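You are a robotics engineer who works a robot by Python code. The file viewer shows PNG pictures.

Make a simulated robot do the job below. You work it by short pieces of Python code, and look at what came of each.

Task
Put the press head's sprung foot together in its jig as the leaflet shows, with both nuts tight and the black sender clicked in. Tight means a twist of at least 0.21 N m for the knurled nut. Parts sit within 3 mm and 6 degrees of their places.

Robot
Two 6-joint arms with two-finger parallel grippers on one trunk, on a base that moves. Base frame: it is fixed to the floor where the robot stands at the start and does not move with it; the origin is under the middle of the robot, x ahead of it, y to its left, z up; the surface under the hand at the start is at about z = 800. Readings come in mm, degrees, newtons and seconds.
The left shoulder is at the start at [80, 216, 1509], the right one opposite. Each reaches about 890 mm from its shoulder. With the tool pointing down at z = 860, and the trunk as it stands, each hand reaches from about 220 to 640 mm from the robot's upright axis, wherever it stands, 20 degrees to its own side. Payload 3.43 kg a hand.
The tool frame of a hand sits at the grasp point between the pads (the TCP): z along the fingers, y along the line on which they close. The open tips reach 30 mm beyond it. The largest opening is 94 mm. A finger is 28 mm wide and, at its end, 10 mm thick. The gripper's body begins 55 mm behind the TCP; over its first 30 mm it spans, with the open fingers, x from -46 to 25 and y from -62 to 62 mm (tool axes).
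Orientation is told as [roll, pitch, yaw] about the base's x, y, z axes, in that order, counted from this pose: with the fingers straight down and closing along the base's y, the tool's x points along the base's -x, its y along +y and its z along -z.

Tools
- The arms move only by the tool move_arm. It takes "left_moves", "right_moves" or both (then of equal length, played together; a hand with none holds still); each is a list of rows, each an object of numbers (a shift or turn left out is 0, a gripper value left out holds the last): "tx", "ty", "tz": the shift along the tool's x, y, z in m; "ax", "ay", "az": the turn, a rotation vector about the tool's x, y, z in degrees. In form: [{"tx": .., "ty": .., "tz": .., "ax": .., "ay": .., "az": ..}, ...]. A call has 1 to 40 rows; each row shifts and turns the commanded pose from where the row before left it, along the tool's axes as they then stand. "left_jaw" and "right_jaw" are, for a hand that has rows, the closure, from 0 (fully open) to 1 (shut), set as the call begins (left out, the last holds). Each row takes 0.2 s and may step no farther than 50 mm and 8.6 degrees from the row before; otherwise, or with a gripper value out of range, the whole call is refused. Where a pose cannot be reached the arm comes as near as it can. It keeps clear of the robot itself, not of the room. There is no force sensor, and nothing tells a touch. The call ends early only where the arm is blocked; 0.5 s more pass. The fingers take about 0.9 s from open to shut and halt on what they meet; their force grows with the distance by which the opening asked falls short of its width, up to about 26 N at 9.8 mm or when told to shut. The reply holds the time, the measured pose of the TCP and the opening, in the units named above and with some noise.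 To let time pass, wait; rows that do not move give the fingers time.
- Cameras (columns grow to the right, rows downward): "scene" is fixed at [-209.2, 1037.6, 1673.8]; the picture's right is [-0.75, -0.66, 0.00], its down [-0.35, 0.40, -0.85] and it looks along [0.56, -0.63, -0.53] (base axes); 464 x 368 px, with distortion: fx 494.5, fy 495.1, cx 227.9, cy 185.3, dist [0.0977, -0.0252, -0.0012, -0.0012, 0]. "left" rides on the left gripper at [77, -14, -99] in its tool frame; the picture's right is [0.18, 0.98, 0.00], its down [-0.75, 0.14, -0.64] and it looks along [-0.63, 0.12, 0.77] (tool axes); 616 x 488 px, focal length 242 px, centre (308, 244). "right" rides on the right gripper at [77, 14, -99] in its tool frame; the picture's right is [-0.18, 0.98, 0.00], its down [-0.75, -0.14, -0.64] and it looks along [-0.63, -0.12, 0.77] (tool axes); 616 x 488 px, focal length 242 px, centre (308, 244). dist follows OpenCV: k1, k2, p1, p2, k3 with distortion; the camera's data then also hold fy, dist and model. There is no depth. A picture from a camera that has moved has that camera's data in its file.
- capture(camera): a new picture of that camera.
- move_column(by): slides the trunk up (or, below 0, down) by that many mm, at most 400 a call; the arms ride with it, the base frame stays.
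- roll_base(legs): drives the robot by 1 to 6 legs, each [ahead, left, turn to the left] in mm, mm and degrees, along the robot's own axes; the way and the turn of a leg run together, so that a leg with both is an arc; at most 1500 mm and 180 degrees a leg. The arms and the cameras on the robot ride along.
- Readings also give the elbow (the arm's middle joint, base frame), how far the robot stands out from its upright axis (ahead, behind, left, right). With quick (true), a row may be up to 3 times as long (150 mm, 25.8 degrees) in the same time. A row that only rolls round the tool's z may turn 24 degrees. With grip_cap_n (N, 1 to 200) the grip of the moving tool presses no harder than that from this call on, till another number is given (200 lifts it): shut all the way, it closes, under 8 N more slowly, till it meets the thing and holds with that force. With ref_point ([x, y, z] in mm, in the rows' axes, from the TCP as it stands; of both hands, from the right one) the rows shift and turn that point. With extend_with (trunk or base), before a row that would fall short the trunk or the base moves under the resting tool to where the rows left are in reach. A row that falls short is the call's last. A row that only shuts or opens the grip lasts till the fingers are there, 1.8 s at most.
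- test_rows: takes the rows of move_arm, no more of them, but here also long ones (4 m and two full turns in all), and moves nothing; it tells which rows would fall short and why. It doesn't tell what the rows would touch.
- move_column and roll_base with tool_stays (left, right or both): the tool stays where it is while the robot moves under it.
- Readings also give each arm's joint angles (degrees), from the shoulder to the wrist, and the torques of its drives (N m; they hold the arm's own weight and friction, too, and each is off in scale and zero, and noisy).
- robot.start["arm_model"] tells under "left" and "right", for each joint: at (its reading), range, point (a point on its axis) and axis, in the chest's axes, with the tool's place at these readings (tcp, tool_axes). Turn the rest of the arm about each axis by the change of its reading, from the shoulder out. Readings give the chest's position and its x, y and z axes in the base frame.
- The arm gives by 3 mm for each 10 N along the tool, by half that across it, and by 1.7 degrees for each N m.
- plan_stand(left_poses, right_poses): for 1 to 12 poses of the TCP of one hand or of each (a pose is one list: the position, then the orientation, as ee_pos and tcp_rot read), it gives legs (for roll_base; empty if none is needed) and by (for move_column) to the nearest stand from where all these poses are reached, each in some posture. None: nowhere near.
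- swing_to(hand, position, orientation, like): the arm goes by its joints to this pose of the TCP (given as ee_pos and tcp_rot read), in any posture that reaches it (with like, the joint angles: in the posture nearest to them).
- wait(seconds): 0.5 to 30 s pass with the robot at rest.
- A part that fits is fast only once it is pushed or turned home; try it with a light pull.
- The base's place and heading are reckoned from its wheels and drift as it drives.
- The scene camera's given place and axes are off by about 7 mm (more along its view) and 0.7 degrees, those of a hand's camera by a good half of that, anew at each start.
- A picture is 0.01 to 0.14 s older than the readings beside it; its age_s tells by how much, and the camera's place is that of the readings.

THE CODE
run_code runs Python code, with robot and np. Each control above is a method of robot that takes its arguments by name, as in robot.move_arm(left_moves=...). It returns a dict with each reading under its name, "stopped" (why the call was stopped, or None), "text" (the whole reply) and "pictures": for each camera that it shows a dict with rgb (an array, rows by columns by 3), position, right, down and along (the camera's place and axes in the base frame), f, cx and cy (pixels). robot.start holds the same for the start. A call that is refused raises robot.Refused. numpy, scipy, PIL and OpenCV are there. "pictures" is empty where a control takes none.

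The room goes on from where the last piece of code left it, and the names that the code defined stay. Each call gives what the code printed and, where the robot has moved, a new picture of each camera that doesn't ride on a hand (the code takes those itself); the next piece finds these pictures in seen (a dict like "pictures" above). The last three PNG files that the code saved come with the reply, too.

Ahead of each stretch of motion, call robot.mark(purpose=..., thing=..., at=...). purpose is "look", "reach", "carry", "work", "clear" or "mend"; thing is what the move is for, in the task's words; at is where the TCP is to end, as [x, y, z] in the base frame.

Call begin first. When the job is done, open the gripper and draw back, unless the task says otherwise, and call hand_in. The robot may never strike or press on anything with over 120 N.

Request:
begin()

```text
The code runs in /workdir/runs/start0.
time: 0.0
left_ee_pos: [543.8, 333.7, 1078.6]
left_tcp_rot: [0.0, 0.1, 0.0]
left_gripper_width: 94.0
left_joint angles: [14.2, 22.6, 0.0, 91.5, 0.0, -114.0, -14.2]
left_joint torques: [0.12, 10.35, 0.3, 5.42, -0.1, 0.0, 0.14]
left_elbow: [247.6, 255.6, 1189.3]
right_ee_pos: [442.8, -128.9, 1020.3]
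right_tcp_rot: [0.0, 0.0, 0.0]
right_gripper_width: 94.1
right_joint angles: [-13.5, 4.0, 0.0, 106.5, 0.0, -110.5, 13.5]
right_joint torques: [0.05, 10.6, -0.05, 7.59, -0.03, 0.04, 0.03]
right_elbow: [139.5, -200.2, 1147.2]
trunk travel left (down, up): [-840.0, 0.0]
robot x, y, heading: [3.3, 4.8, 0.0]
stands out: [592.0, 332.0, 395.0, 304.0]
chest position: [1.0, -0.5, 1508.4]
chest axes: [[1.0, 0.0, -0.0002], [0.0, 1.0, 0.0], [0.0002, 0.0, 1.0]]
at 0 s; pictures: scene
```

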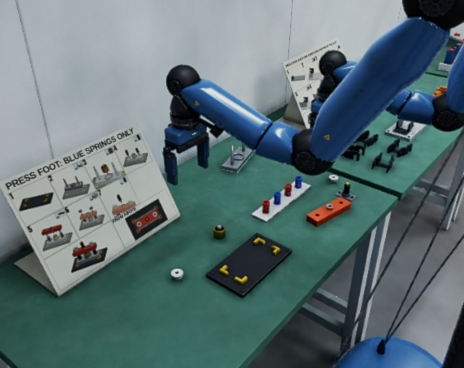

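```python
from PIL import Image
import cv2, json
print(robot.start.keys())
print(robot.start['arm_model'])
def save(p,name,scale=1):
    im=Image.fromarray(p['rgb'])
    if scale!=1: im=im.resize((int(im.width*scale),int(im.height*scale)),Image.LANCZOS)
    im.save(name)
P={}
for c in ['scene','left','right']:
    r=robot.capture(camera=c)
    p=r['pictures'][c]; P[c]=p
    print({k:v for k,v in p.items() if k!='rgb'})
    save(p,c+'0.png',2.5 if c=='scene' else 2)
```

```text
dict_keys(['stopped', 'text', 'time', 'left_ee_pos', 'left_tcp_rot', 'left_gripper_width', 'left_joint angles', 'left_joint torques', 'left_elbow', 'right_ee_pos', 'right_tcp_rot', 'right_gripper_width', 'right_joint angles', 'right_joint torques', 'right_elbow', 'trunk travel left (down, up)', 'robot x, y, heading', 'stands out', 'chest position', 'chest axes', 'pictures', 'arm_model'])
{'left': {'at': [14.21, 22.57, 0.0, 91.46, 0.0, -114.03, -14.21], 'range': [[-107.0, 107.0], [-66.0, 124.0], [0.0, 0.0], [2.0, 147.0], [-164.0, 164.0], [-115.0, 115.0], [-172.0, 172.0]], 'point': [[79.7, 215.6, 102.1], [79.7, 215.6, 0.2], [120.2, 225.8, -100.2], [247.7, 258.1, -320.2], [352.3, 284.6, -312.6], [543.5, 333.0, -224.6], [543.5, 333.0, -294.6]], 'axis': [[-0.0002, 0.0, 1.0], [0.2454, -0.9694, 0.0], [0.0, 0.0, 0.0], [0.2454, -0.9694, 0.0], [-0.8853, -0.2241, -0.4075], [0.2455, -0.9694, 0.0], [-0.0002, -0.0001, 1.0]], 'slides': [False, False, False, False, False, False, False], 'tcp': [543.5, 333.0, -429.6], 'tool_axes': [[-1.0, 0.0, -0.0002], [0.0, 1.0, 0.0001], [0.0002, 0.0001, -1.0]]}, 'right': {'at': [-13.48, 3.98, 0.0, 106.49, 0.0, -110.46, 13.48], 'range': [[-107.0, 107.0], [-66.0, 124.0], [0.0, 0.0], [2.0, 147.0], [-164.0, 164.0], [-115.0, 115.0], [-172.0, 172.0]], 'point': [[79.7, -215.7, 102.1],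 [79.7, -215.7, 0.2], [87.0, -213.9, -108.2], [140.1, -201.2, -358.8], [245.3, -176.0, -357.9], [442.0, -128.9, -282.4], [442.0, -128.9, -352.4]], 'axis': [[0.0002, 0.0, -1.0], [0.233, -0.9725, 0.0], [0.0, 0.0, 0.0], [0.233, -0.9725, 0.0], [0.911, 0.2183, 0.3498], [0.233, -0.9725, 0.0], [0.0002, 0.0, -1.0]], 'slides': [False, False, False, False, False, False, False], 'tcp': [442.0, -128.9, -487.4], 'tool_axes': [[-1.0, 0.0001, -0.0002], [0.0001, 1.0, 0.0], [0.0002, 0.0, -1.0]]}}
{'position': array([-209.2, 1037.6, 1673.8]), 'right': array([-0.7473, -0.6645,  0.    ]), 'down': array([-0.3525,  0.3964, -0.8477]), 'along': array([ 0.5633, -0.6335, -0.5305]), 'f': 494.5, 'cx': 227.9, 'cy': 185.3, 'fy': 495.1, 'dist': array([ 0.0977, -0.0252, -0.0012, -0.0012,  0.    ]), 'model': 'radial', 'age_s': 0.05}
{'position': array([ 466.6,  318.3, 1178.3]), 'right': array([-0.1851,  0.9827, -0.0025]), 'down': array([0.7537, 0.1435, 0.6414]), 'along': array([ 0.6306,  0.1168, -0.7673]), 'f': 241.9, 'cx': 308.0, 'cy': 244.0, 'age_s': 0.036}
{'position': array([ 365. , -114.2, 1119.7]), 'right': array([ 0.1824,  0.9832, -0.    ]), 'down': array([ 0.7541, -0.1399,  0.6417]), 'along': array([ 0.6309, -0.117 , -0.767 ]), 'f': 241.9, 'cx': 308.0, 'cy': 244.0, 'age_s': 0.026}
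at 0 s; pictures: scene0.png, left0.png, right0.png
```

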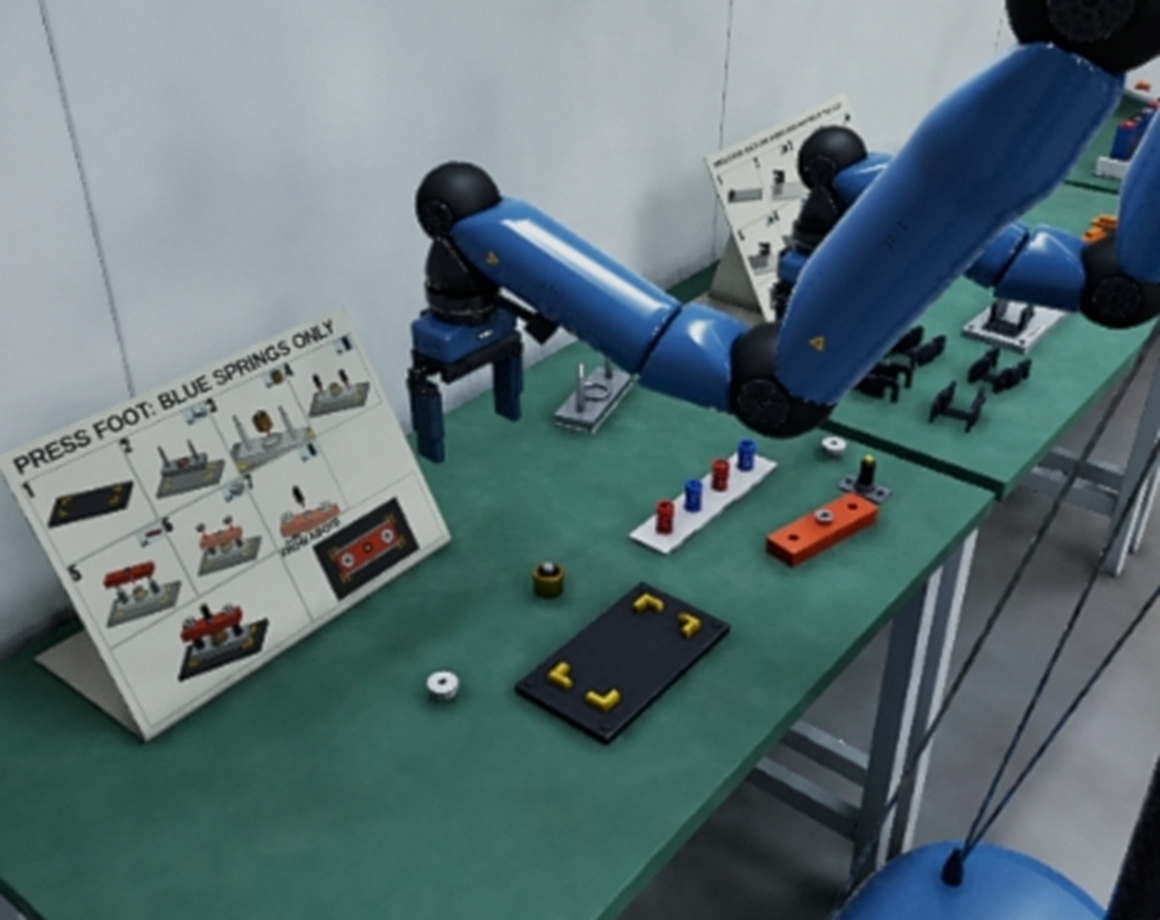

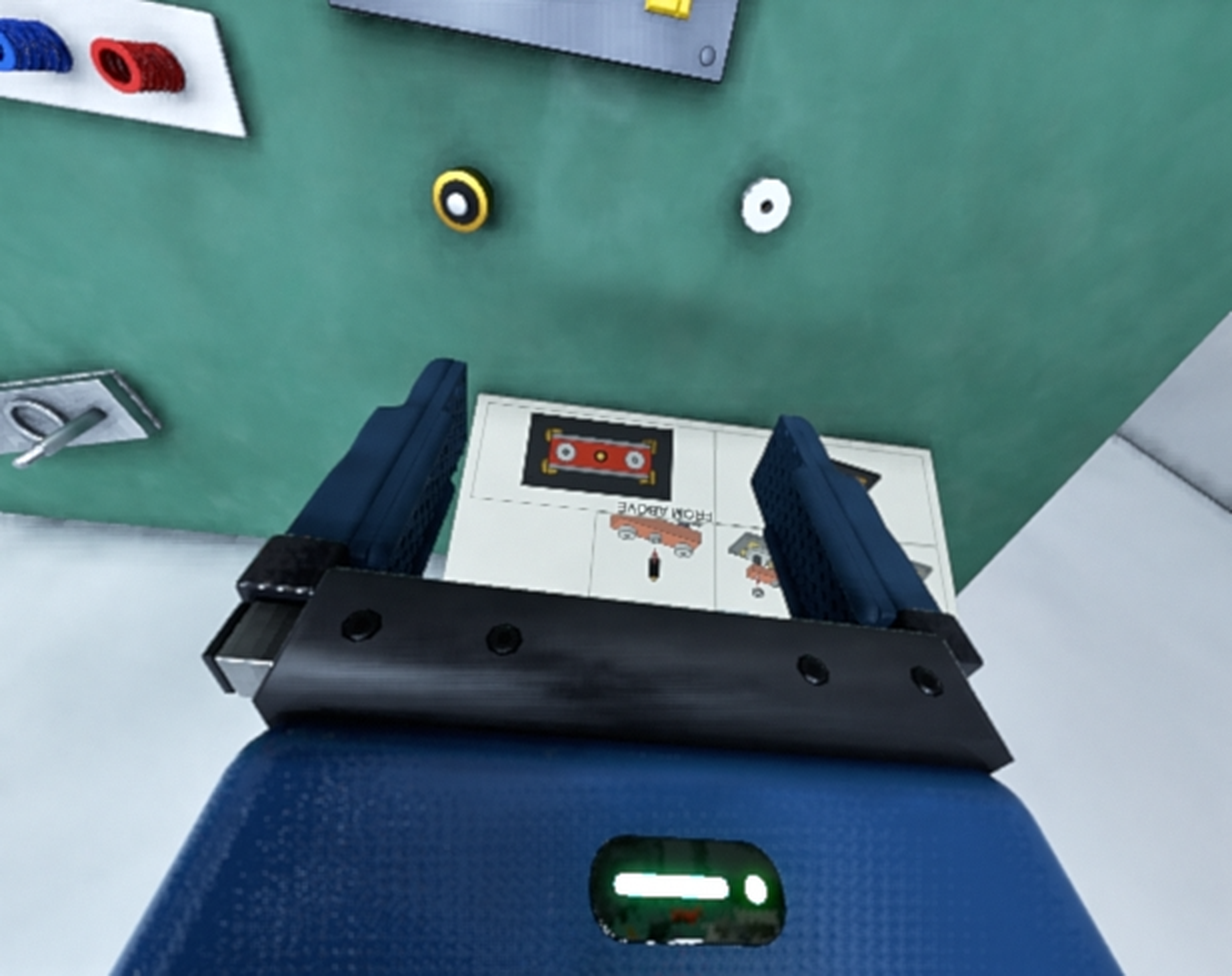

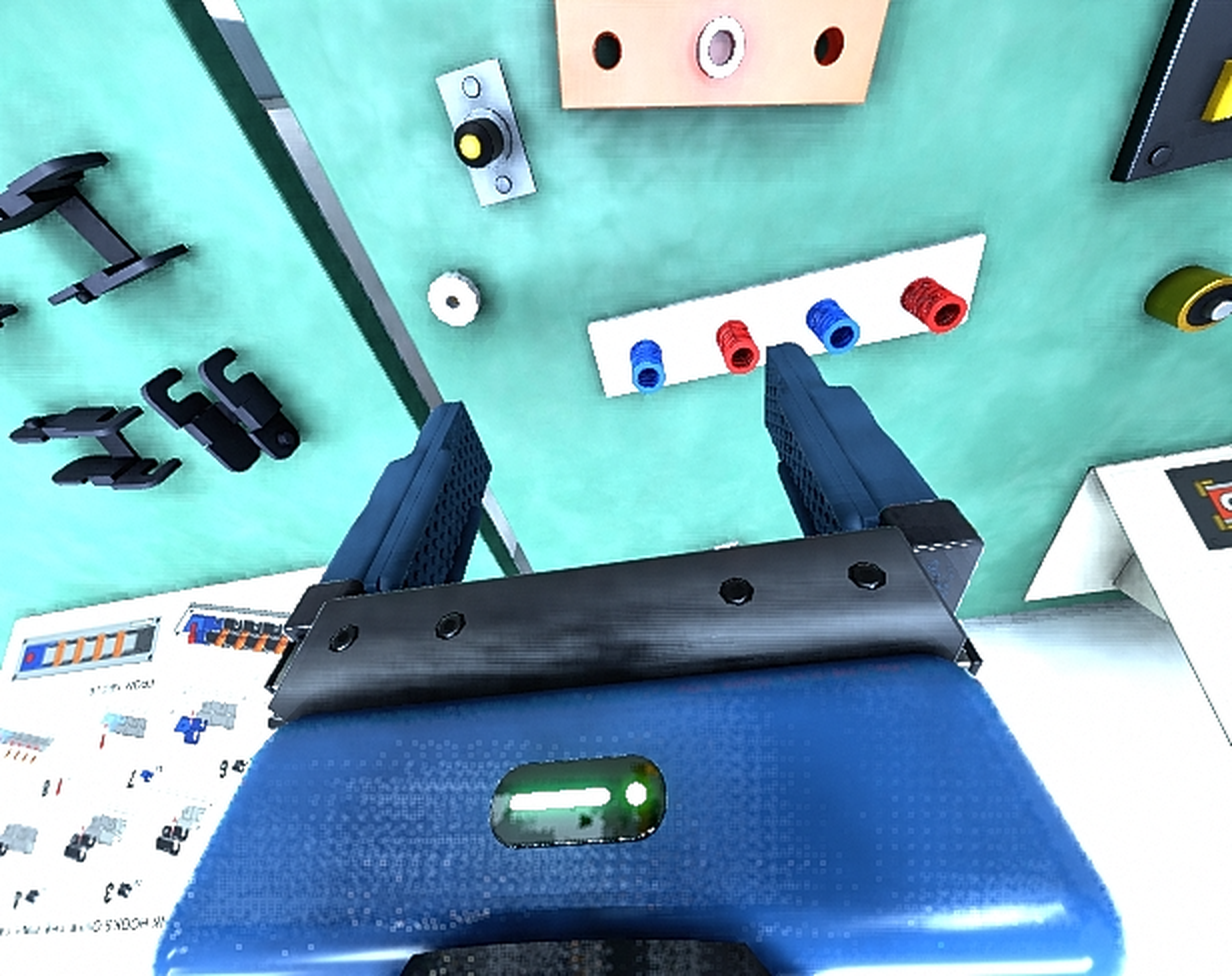

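```python
def avg(c,n=8):
    L=[robot.capture(camera=c)['pictures'][c] for i in range(n)]
    p=dict(L[0]); p['rgb']=np.clip(np.mean([l['rgb'].astype(float) for l in L],0),0,255).round().astype(np.uint8)
    for k in ['position','right','down','along']: p[k]=np.mean([l[k] for l in L],0)
    return p
S0=avg('scene',12)
src=np.float32([[0,455],[344,306],[452,540],[146,741]])/2.5
dst=np.float32([[20,20],[1220,20],[1220,920],[20,920]])
H=cv2.getPerspectiveTransform(src,dst)
Image.fromarray(cv2.warpPerspective(S0['rgb'],H,(1240,940),flags=cv2.INTER_LANCZOS4)).save('leaf.png')
def crop(p,box,s,name=None):
    im=Image.fromarray(p['rgb']).crop(box); im=im.resize((im.width*s,im.height*s),Image.BICUBIC)
    if name: im.save(name)
    return im
crop(S0,(160,130,380,310),6,'parts.png')
L0=avg('left',6);R0=avg('right',6)
crop(L0,(210,185,490,320),5,'leafL.png')
```

```text
at 0 s; pictures: leaf.png, parts.png, leafL.png
```

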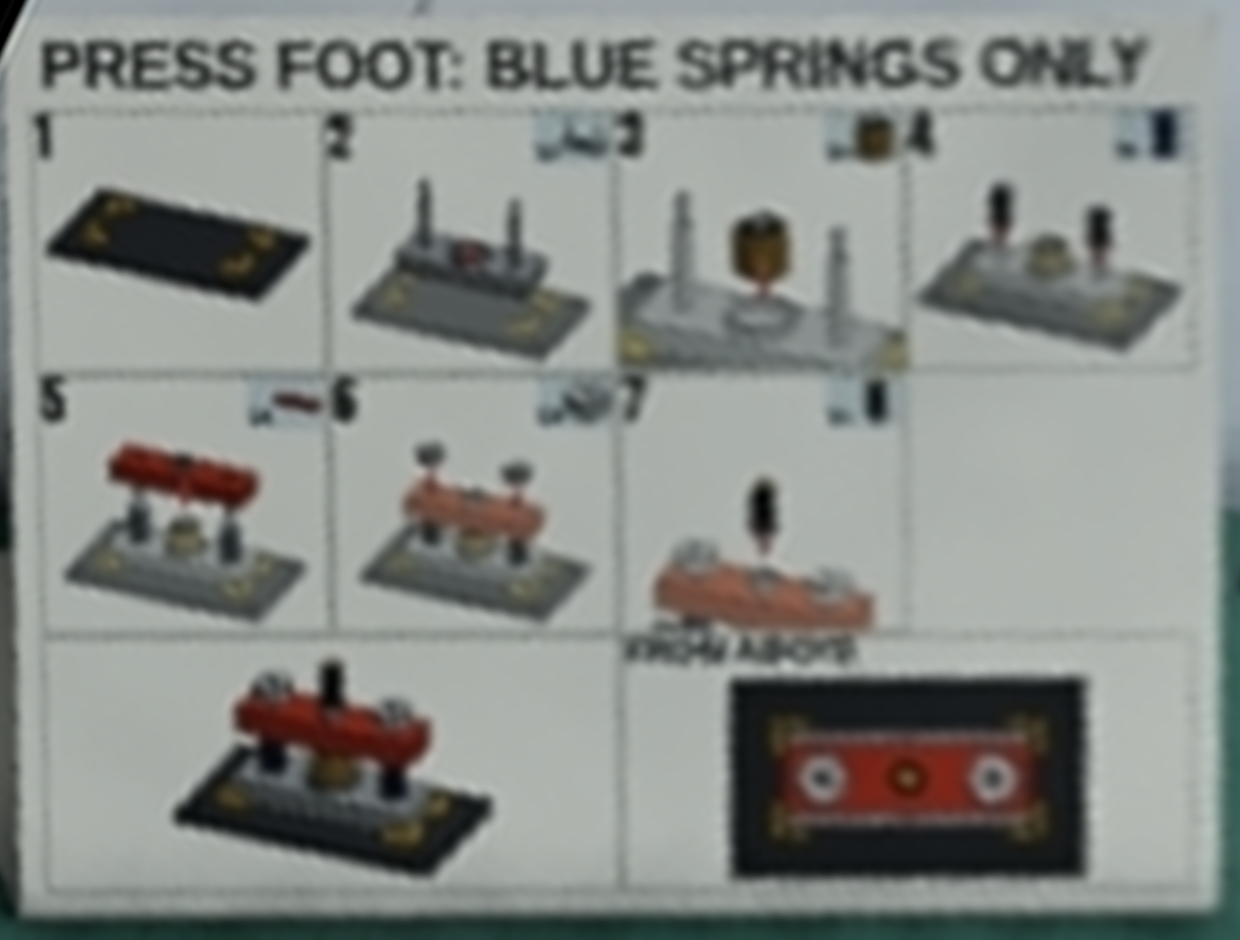

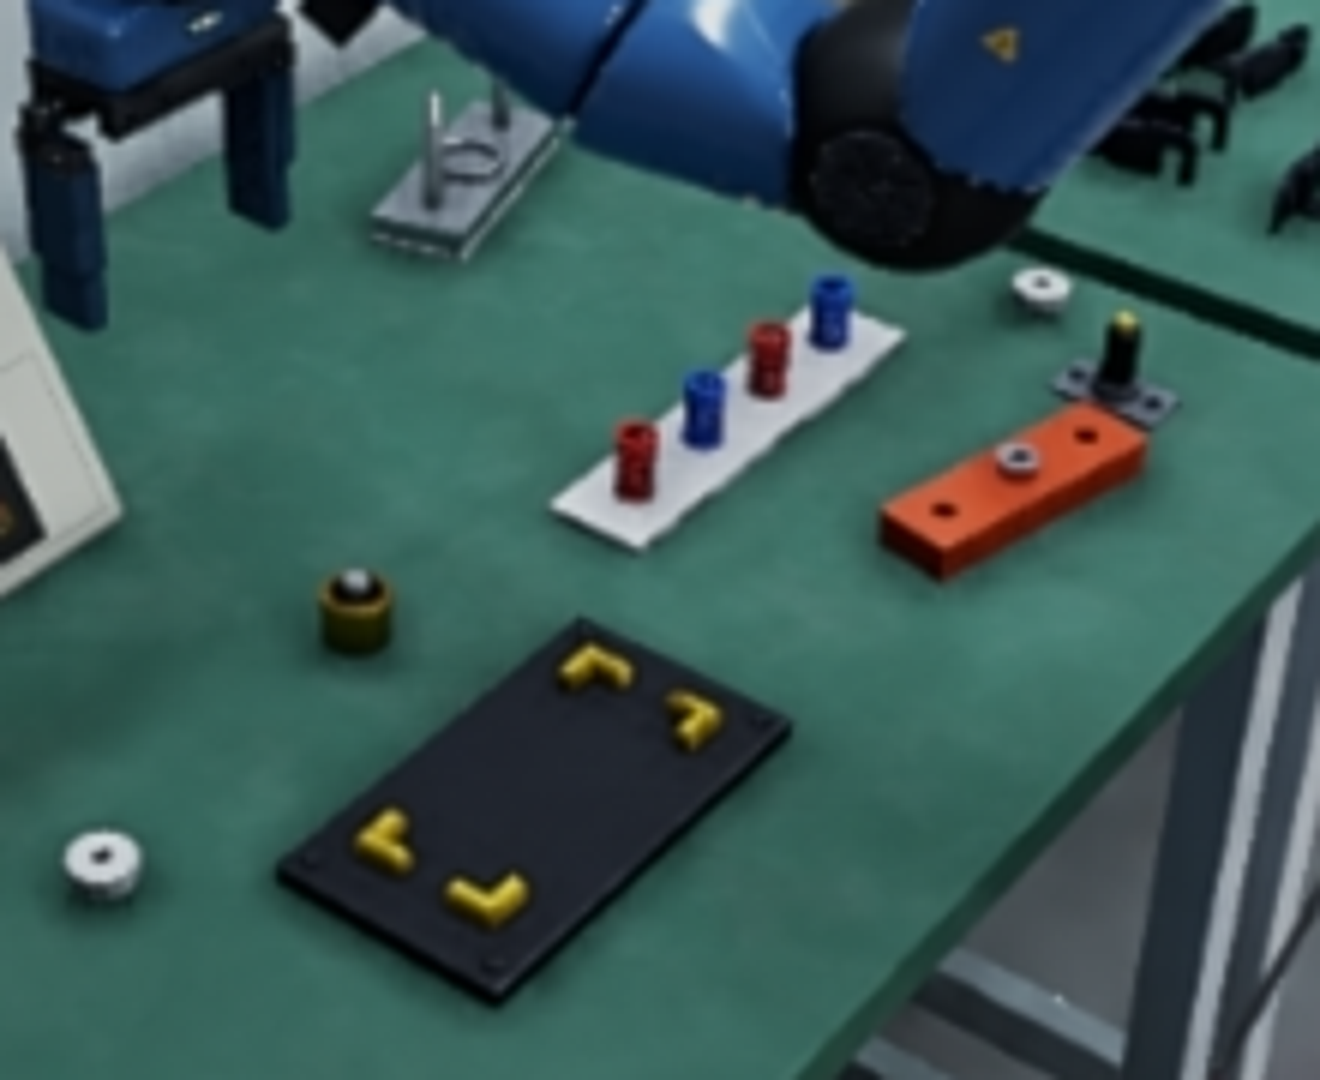

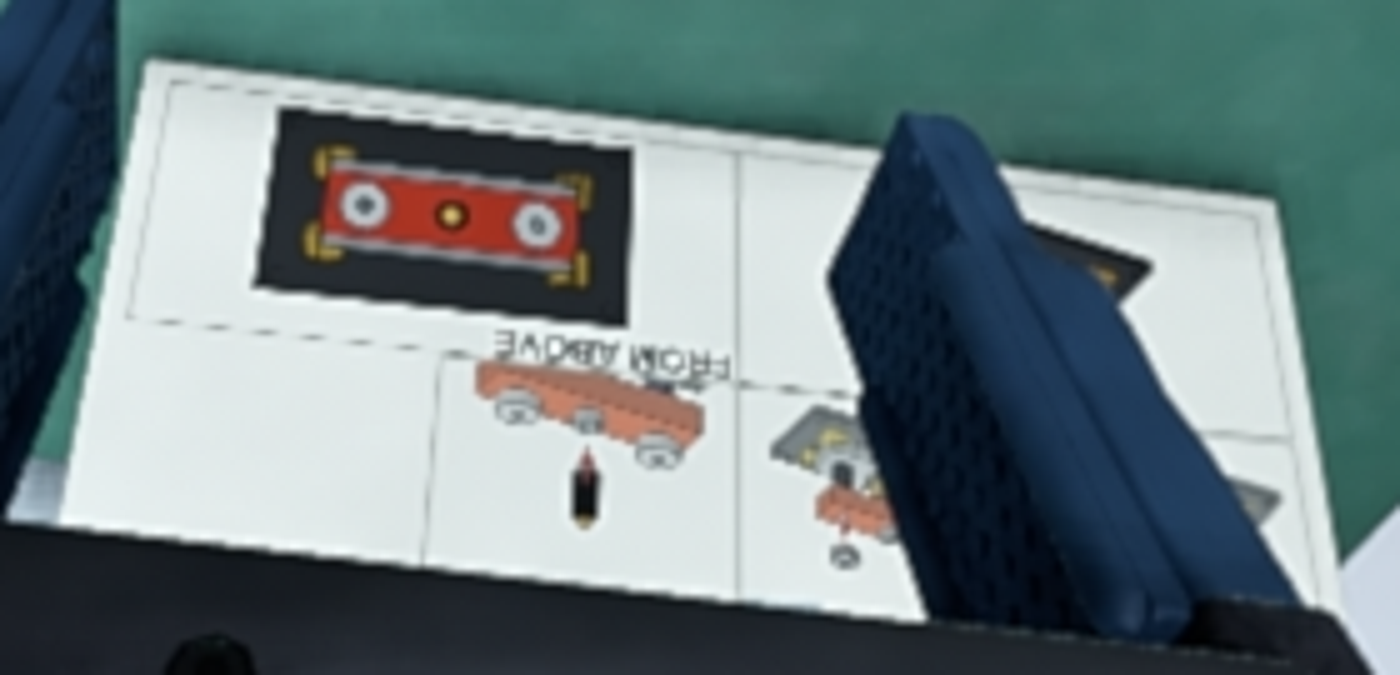

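```python
from scipy.spatial.transform import Rotation as Rot
from scipy.optimize import least_squares
np.set_printoptions(precision=2,suppress=True,linewidth=160)
def ray(p,u,v):
    if 'dist' in p:
        K=np.array([[p['f'],0,p['cx']],[0,p['fy'],p['cy']],[0,0,1]])
        x,y=cv2.undistortPoints(np.array([[[u,v]]],float),K,np.array(p['dist']))[0,0]
    else: x,y=(u-p['cx'])/p['f'],(v-p['cy'])/p['f']
    d=p['right']*x+p['down']*y+p['along']; return np.array(p['position']),d/np.linalg.norm(d)
def onz(p,u,v,z):
    o,d=ray(p,u,v); return o+d*(z-o[2])/d[2]
def proj(p,X):
    X=np.atleast_2d(X)-p['position']; x=X@p['right']/(X@p['along']); y=X@p['down']/(X@p['along'])
    if 'dist' in p:
        k1,k2,p1,p2,k3=p['dist']; r2=x*x+y*y; f=1+k1*r2+k2*r2*r2
        x,y=x*f+2*p1*x*y+p2*(r2+2*x*x),y*f+p1*(r2+2*y*y)+2*p2*x*y
        return np.c_[p['cx']+p['f']*x,p['cy']+p['fy']*y]
    return np.c_[p['cx']+p['f']*x,p['cy']+p['f']*y]
def tri(obs):
    A=np.zeros((3,3));b=np.zeros(3)
    rs=[ray(*o) for o in obs]
    for o,d in rs:
        M=np.eye(3)-np.outer(d,d);A+=M;b+=M@o
    X=np.linalg.solve(A,b)
    return X,[round(float(np.linalg.norm(np.cross(X-o,d))),1) for o,d in rs]
def ortho(p,x0,x1,y0,y1,z,s=2,grid=50):
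    # up = +x, left = +y
    xs=np.arange(x1,x0,-1/s); ys=np.arange(y1,y0,-1/s)
    Y,X=np.meshgrid(ys,xs); W=np.c_[X.ravel(),Y.ravel(),np.full(X.size,z)]
    uv=proj(p,W).astype(np.float32).reshape(X.shape+(2,))
    im=cv2.remap(p['rgb'],uv[...,0],uv[...,1],cv2.INTER_CUBIC)
    if grid:
        for x in np.arange(np.ceil(x0/grid)*grid,x1,grid):
            r=int(round((x1-x)*s)); im[r:r+1,::3]=(255,0,255); cv2.putText(im,str(int(x)),(2,r-2),0,0.45,(255,0,255),1)
        for y in np.arange(np.ceil(y0/grid)*grid,y1,grid):
            c=int(round((y1-y)*s)); im[::3,c:c+1]=(255,0,255); cv2.putText(im,str(int(y)),(c+2,12),0,0.45,(255,0,255),1)
    return im
for n,p in [('s',S0),('l',L0),('r',R0)]:
    Image.fromarray(ortho(p,200,800,-330,480,800,1.6)).save('o'+n+'.png')
sc=lambda x,y:(160+x/6-.5,130+y/6-.5)
print('cell top',tri([(S0,*sc(357,581)),(L0,228,100.5),(R0,611,156)]))
print('nutL top',tri([(S0,*sc(101,856)),(L0,383,103)]))
print('nutR top',tri([(S0,*sc(1042,283)),(R0,226,150.5)]))
print('sender top',tri([(S0,*sc(1126,321)),(R0,235,73)]))
print('spring red1',tri([(S0,*sc(636,432)),(L0,57,32.5),(R0,474,156)]))
print('blue1',tri([(S0,*sc(704,382)),(R0,421,167.5)]))
print('blue2',tri([(S0,*sc(832,287)),(R0,324,188)]))
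print('card corner',tri([(S0,*sc(551,508)),(L0,123,68.5)]))
print('card corner2',tri([(S0,*sc(640,549)),(L0,107,7),(R0,493,117)]))
print('bar hole',tri([(S0,*sc(944,510)),(R0,414.5,23)]),tri([(S0,*sc(1086,435)),(R0,303.5,25)]))
```

```text
cell top (array([540.51, 226.16, 836.25]), [10.3, 4.6, 9.2])
nutL top (array([508.59, 422.06, 830.95]), [1.6, 1.6])
nutR top (array([ 445.34, -219.14,  845.2 ]), [5.7, 5.7])
sender top (array([ 376.43, -176.92,  870.37]), [3.1, 3.1])
spring red1 (array([507.02,  56.76, 848.53]), [11.7, 4.5, 10.7])
blue1 (array([507.67,  -3.73, 852.82]), [10.3, 10.3])
blue2 (array([ 509.46, -117.6 ,  857.82]), [9.6, 9.6])
card corner (array([529.05, 107.19, 830.65]), [2.5, 2.5])
card corner2 (array([478.44,  90.05, 810.79]), [10.1, 5.7, 9.0])
bar hole (array([375.22, -18.1 , 834.76]), [6.1, 6.1]) (array([ 357.08, -114.13,  840.07]), [4.0, 4.0])
at 0 s; pictures: os.png, ol.png, or.png
```

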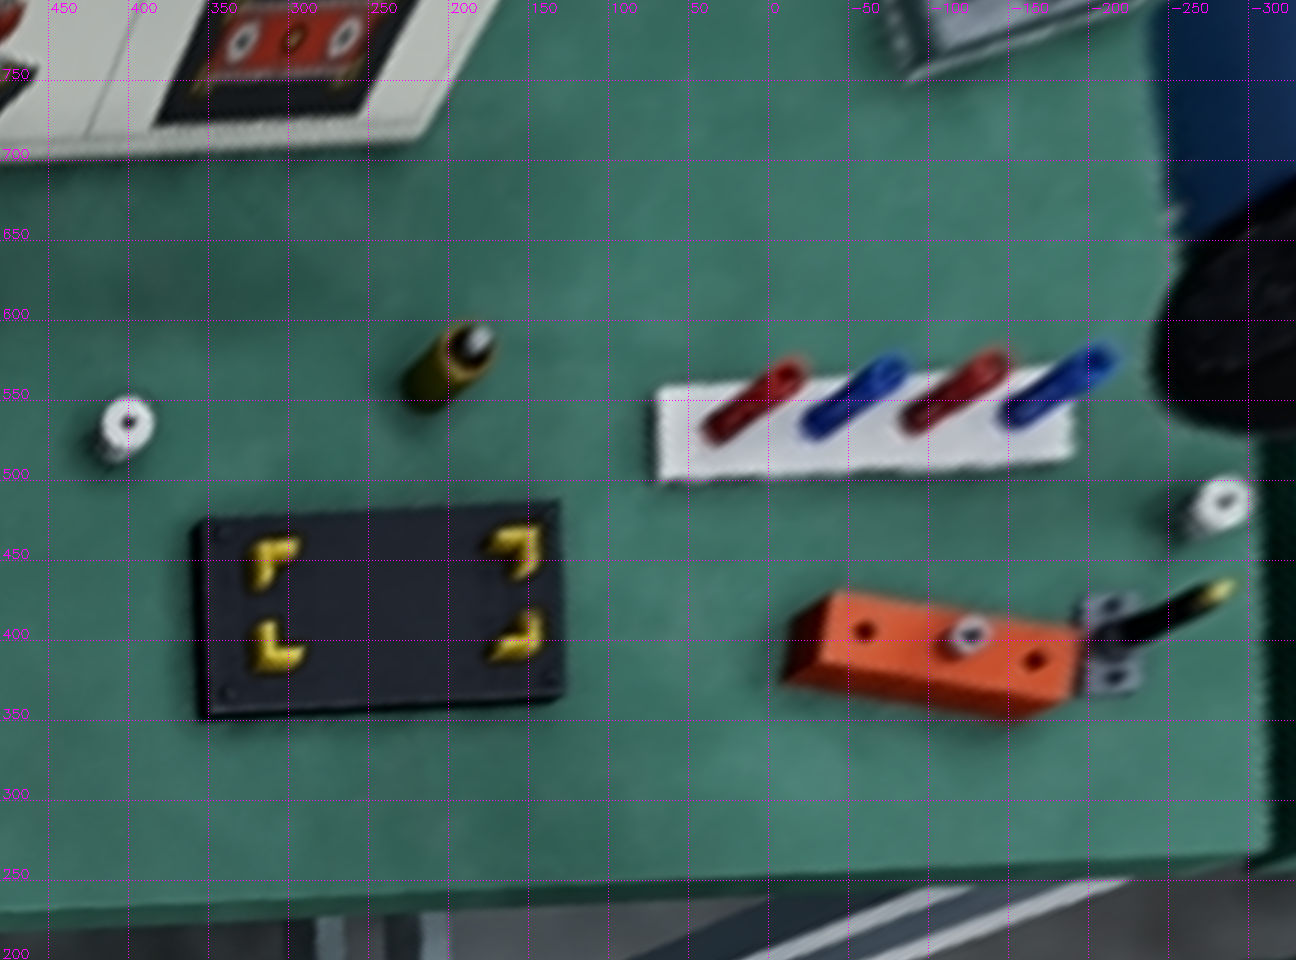

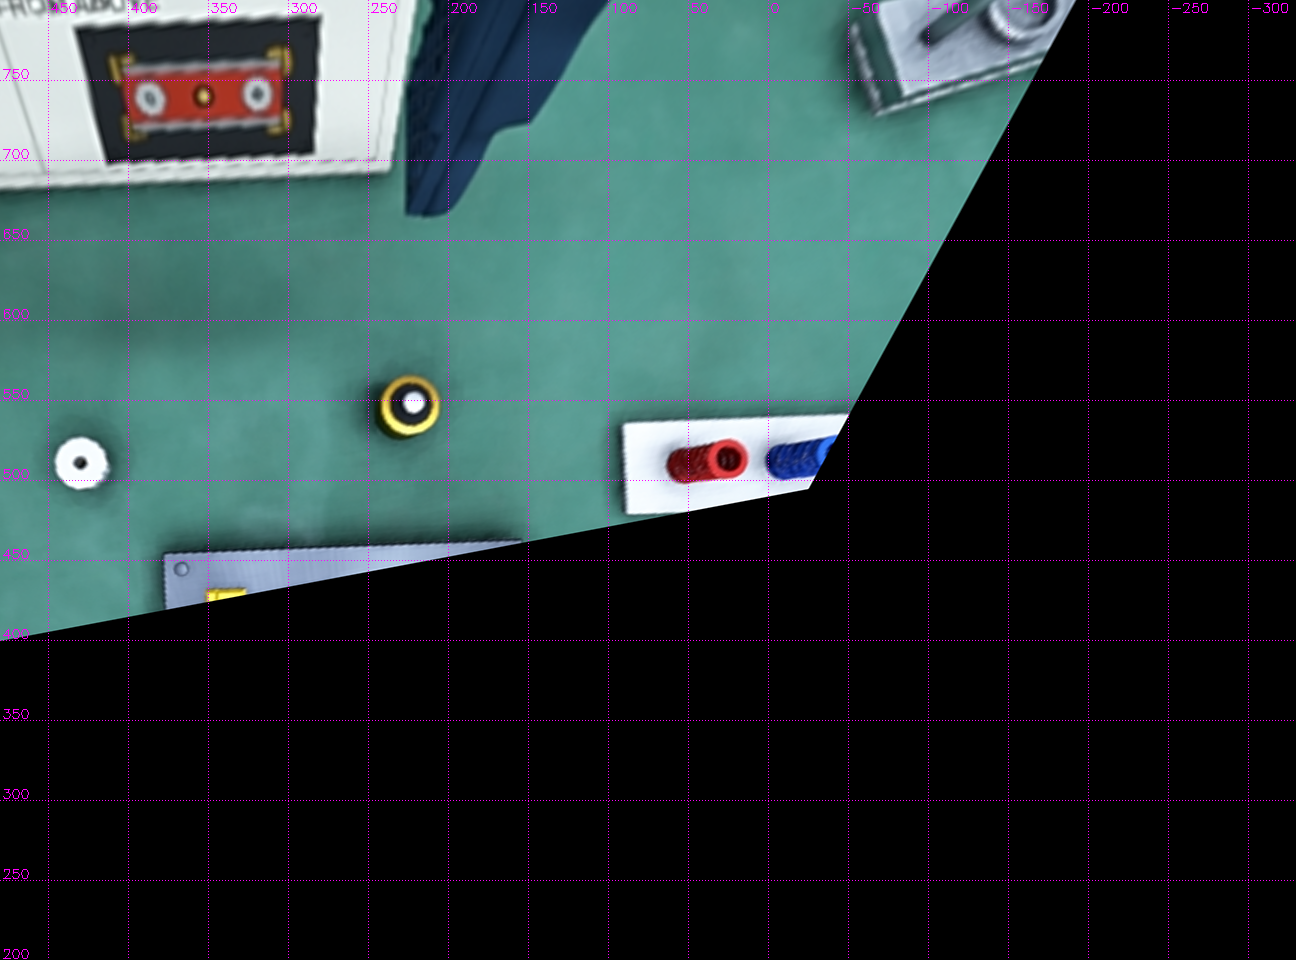

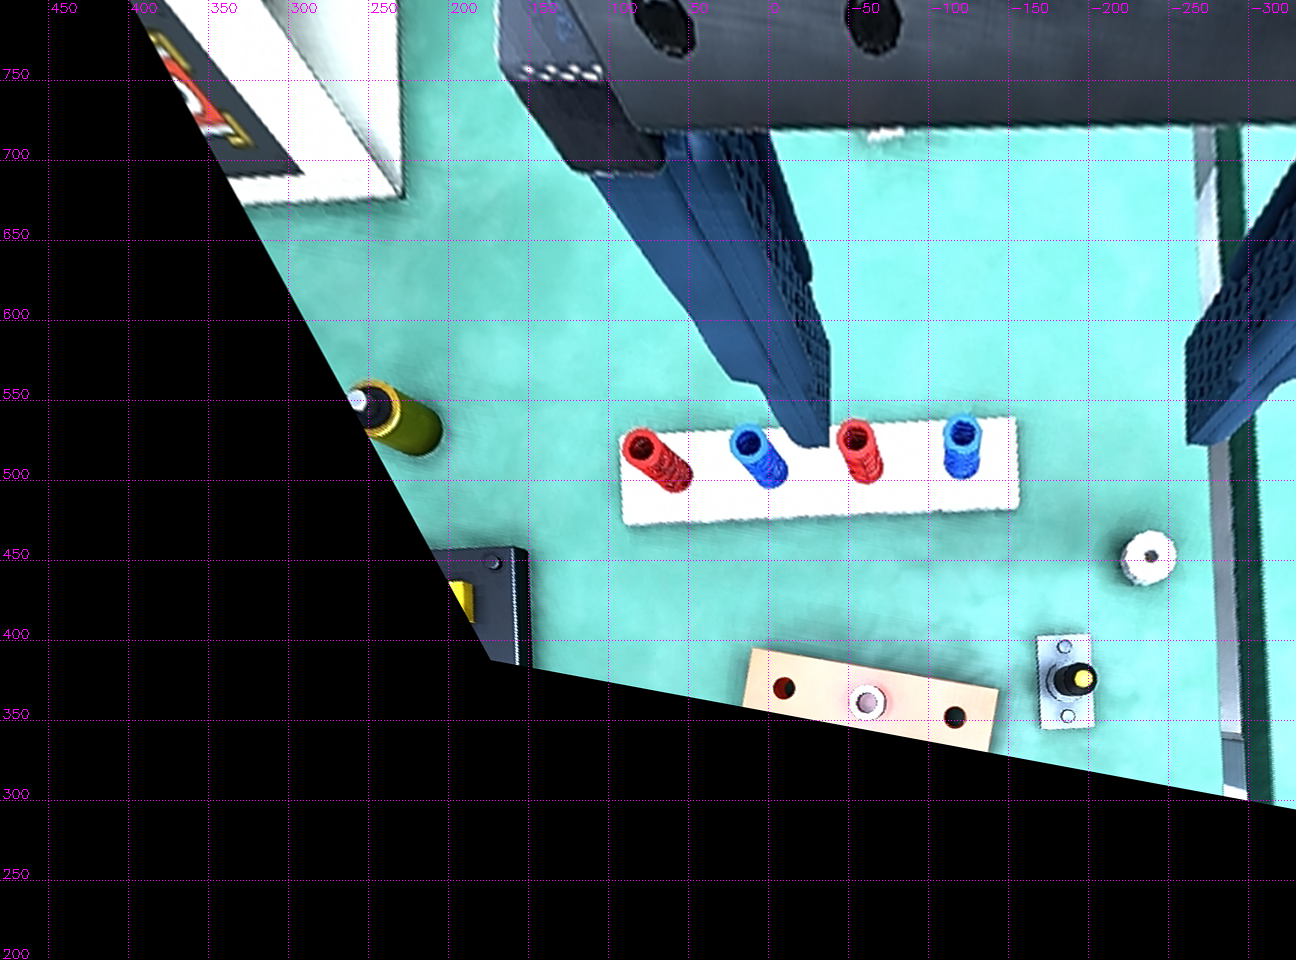

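```python
rs=[robot.capture(camera='right') for i in range(6)]
print(rs[0].keys()); print(rs[0]['text'])
for r in rs: print(r.get('right_ee_pos'),r.get('right_tcp_rot'),r['pictures']['right']['position'],r['pictures']['right']['along'],r.get('right_joint torques'))
r=robot.plan_stand(right_poses=[[777,-130,835,0,0,107],[777,-130,900,0,0,107],[397,266,845,0,0,92],[397,266,960,0,0,92],[360,-60,840,0,0,80],[373,-185,860,0,0,0]],left_poses=[[540,228,840,0,0,0],[397,266,960,0,0,0],[397,316,900,0,0,0]])
print(r['text'])
r=robot.plan_stand(right_poses=[[777,-130,835,0,0,107],[777,-130,900,0,0,107]])
print(r['text'])
crop(L0,(0,160,110,260),10,'a.png')
crop(S0,(210,125,270,185),16,'b.png')
crop(S0,(280,190,464,368),6,'c.png')
```

```text
dict_keys(['stopped', 'text', 'taken', 'pictures'])
taken
None None [ 365.  -114.2 1119.7] [ 0.63 -0.12 -0.77] None
None None [ 365.  -114.2 1119.7] [ 0.63 -0.12 -0.77] None
None None [ 365.  -114.2 1119.7] [ 0.63 -0.12 -0.77] None
None None [ 365.  -114.2 1119.7] [ 0.63 -0.12 -0.77] None
None None [ 365.  -114.2 1119.7] [ 0.63 -0.12 -0.77] None
None None [ 365.  -114.2 1119.7] [ 0.63 -0.12 -0.77] None
legs: None
by: None
legs: [[75.0, 75.0, 0.0], [0.0, 0.0, 30.0]]
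by: -200.0
at 0 s; pictures: scene, a.png, b.png, c.png
```

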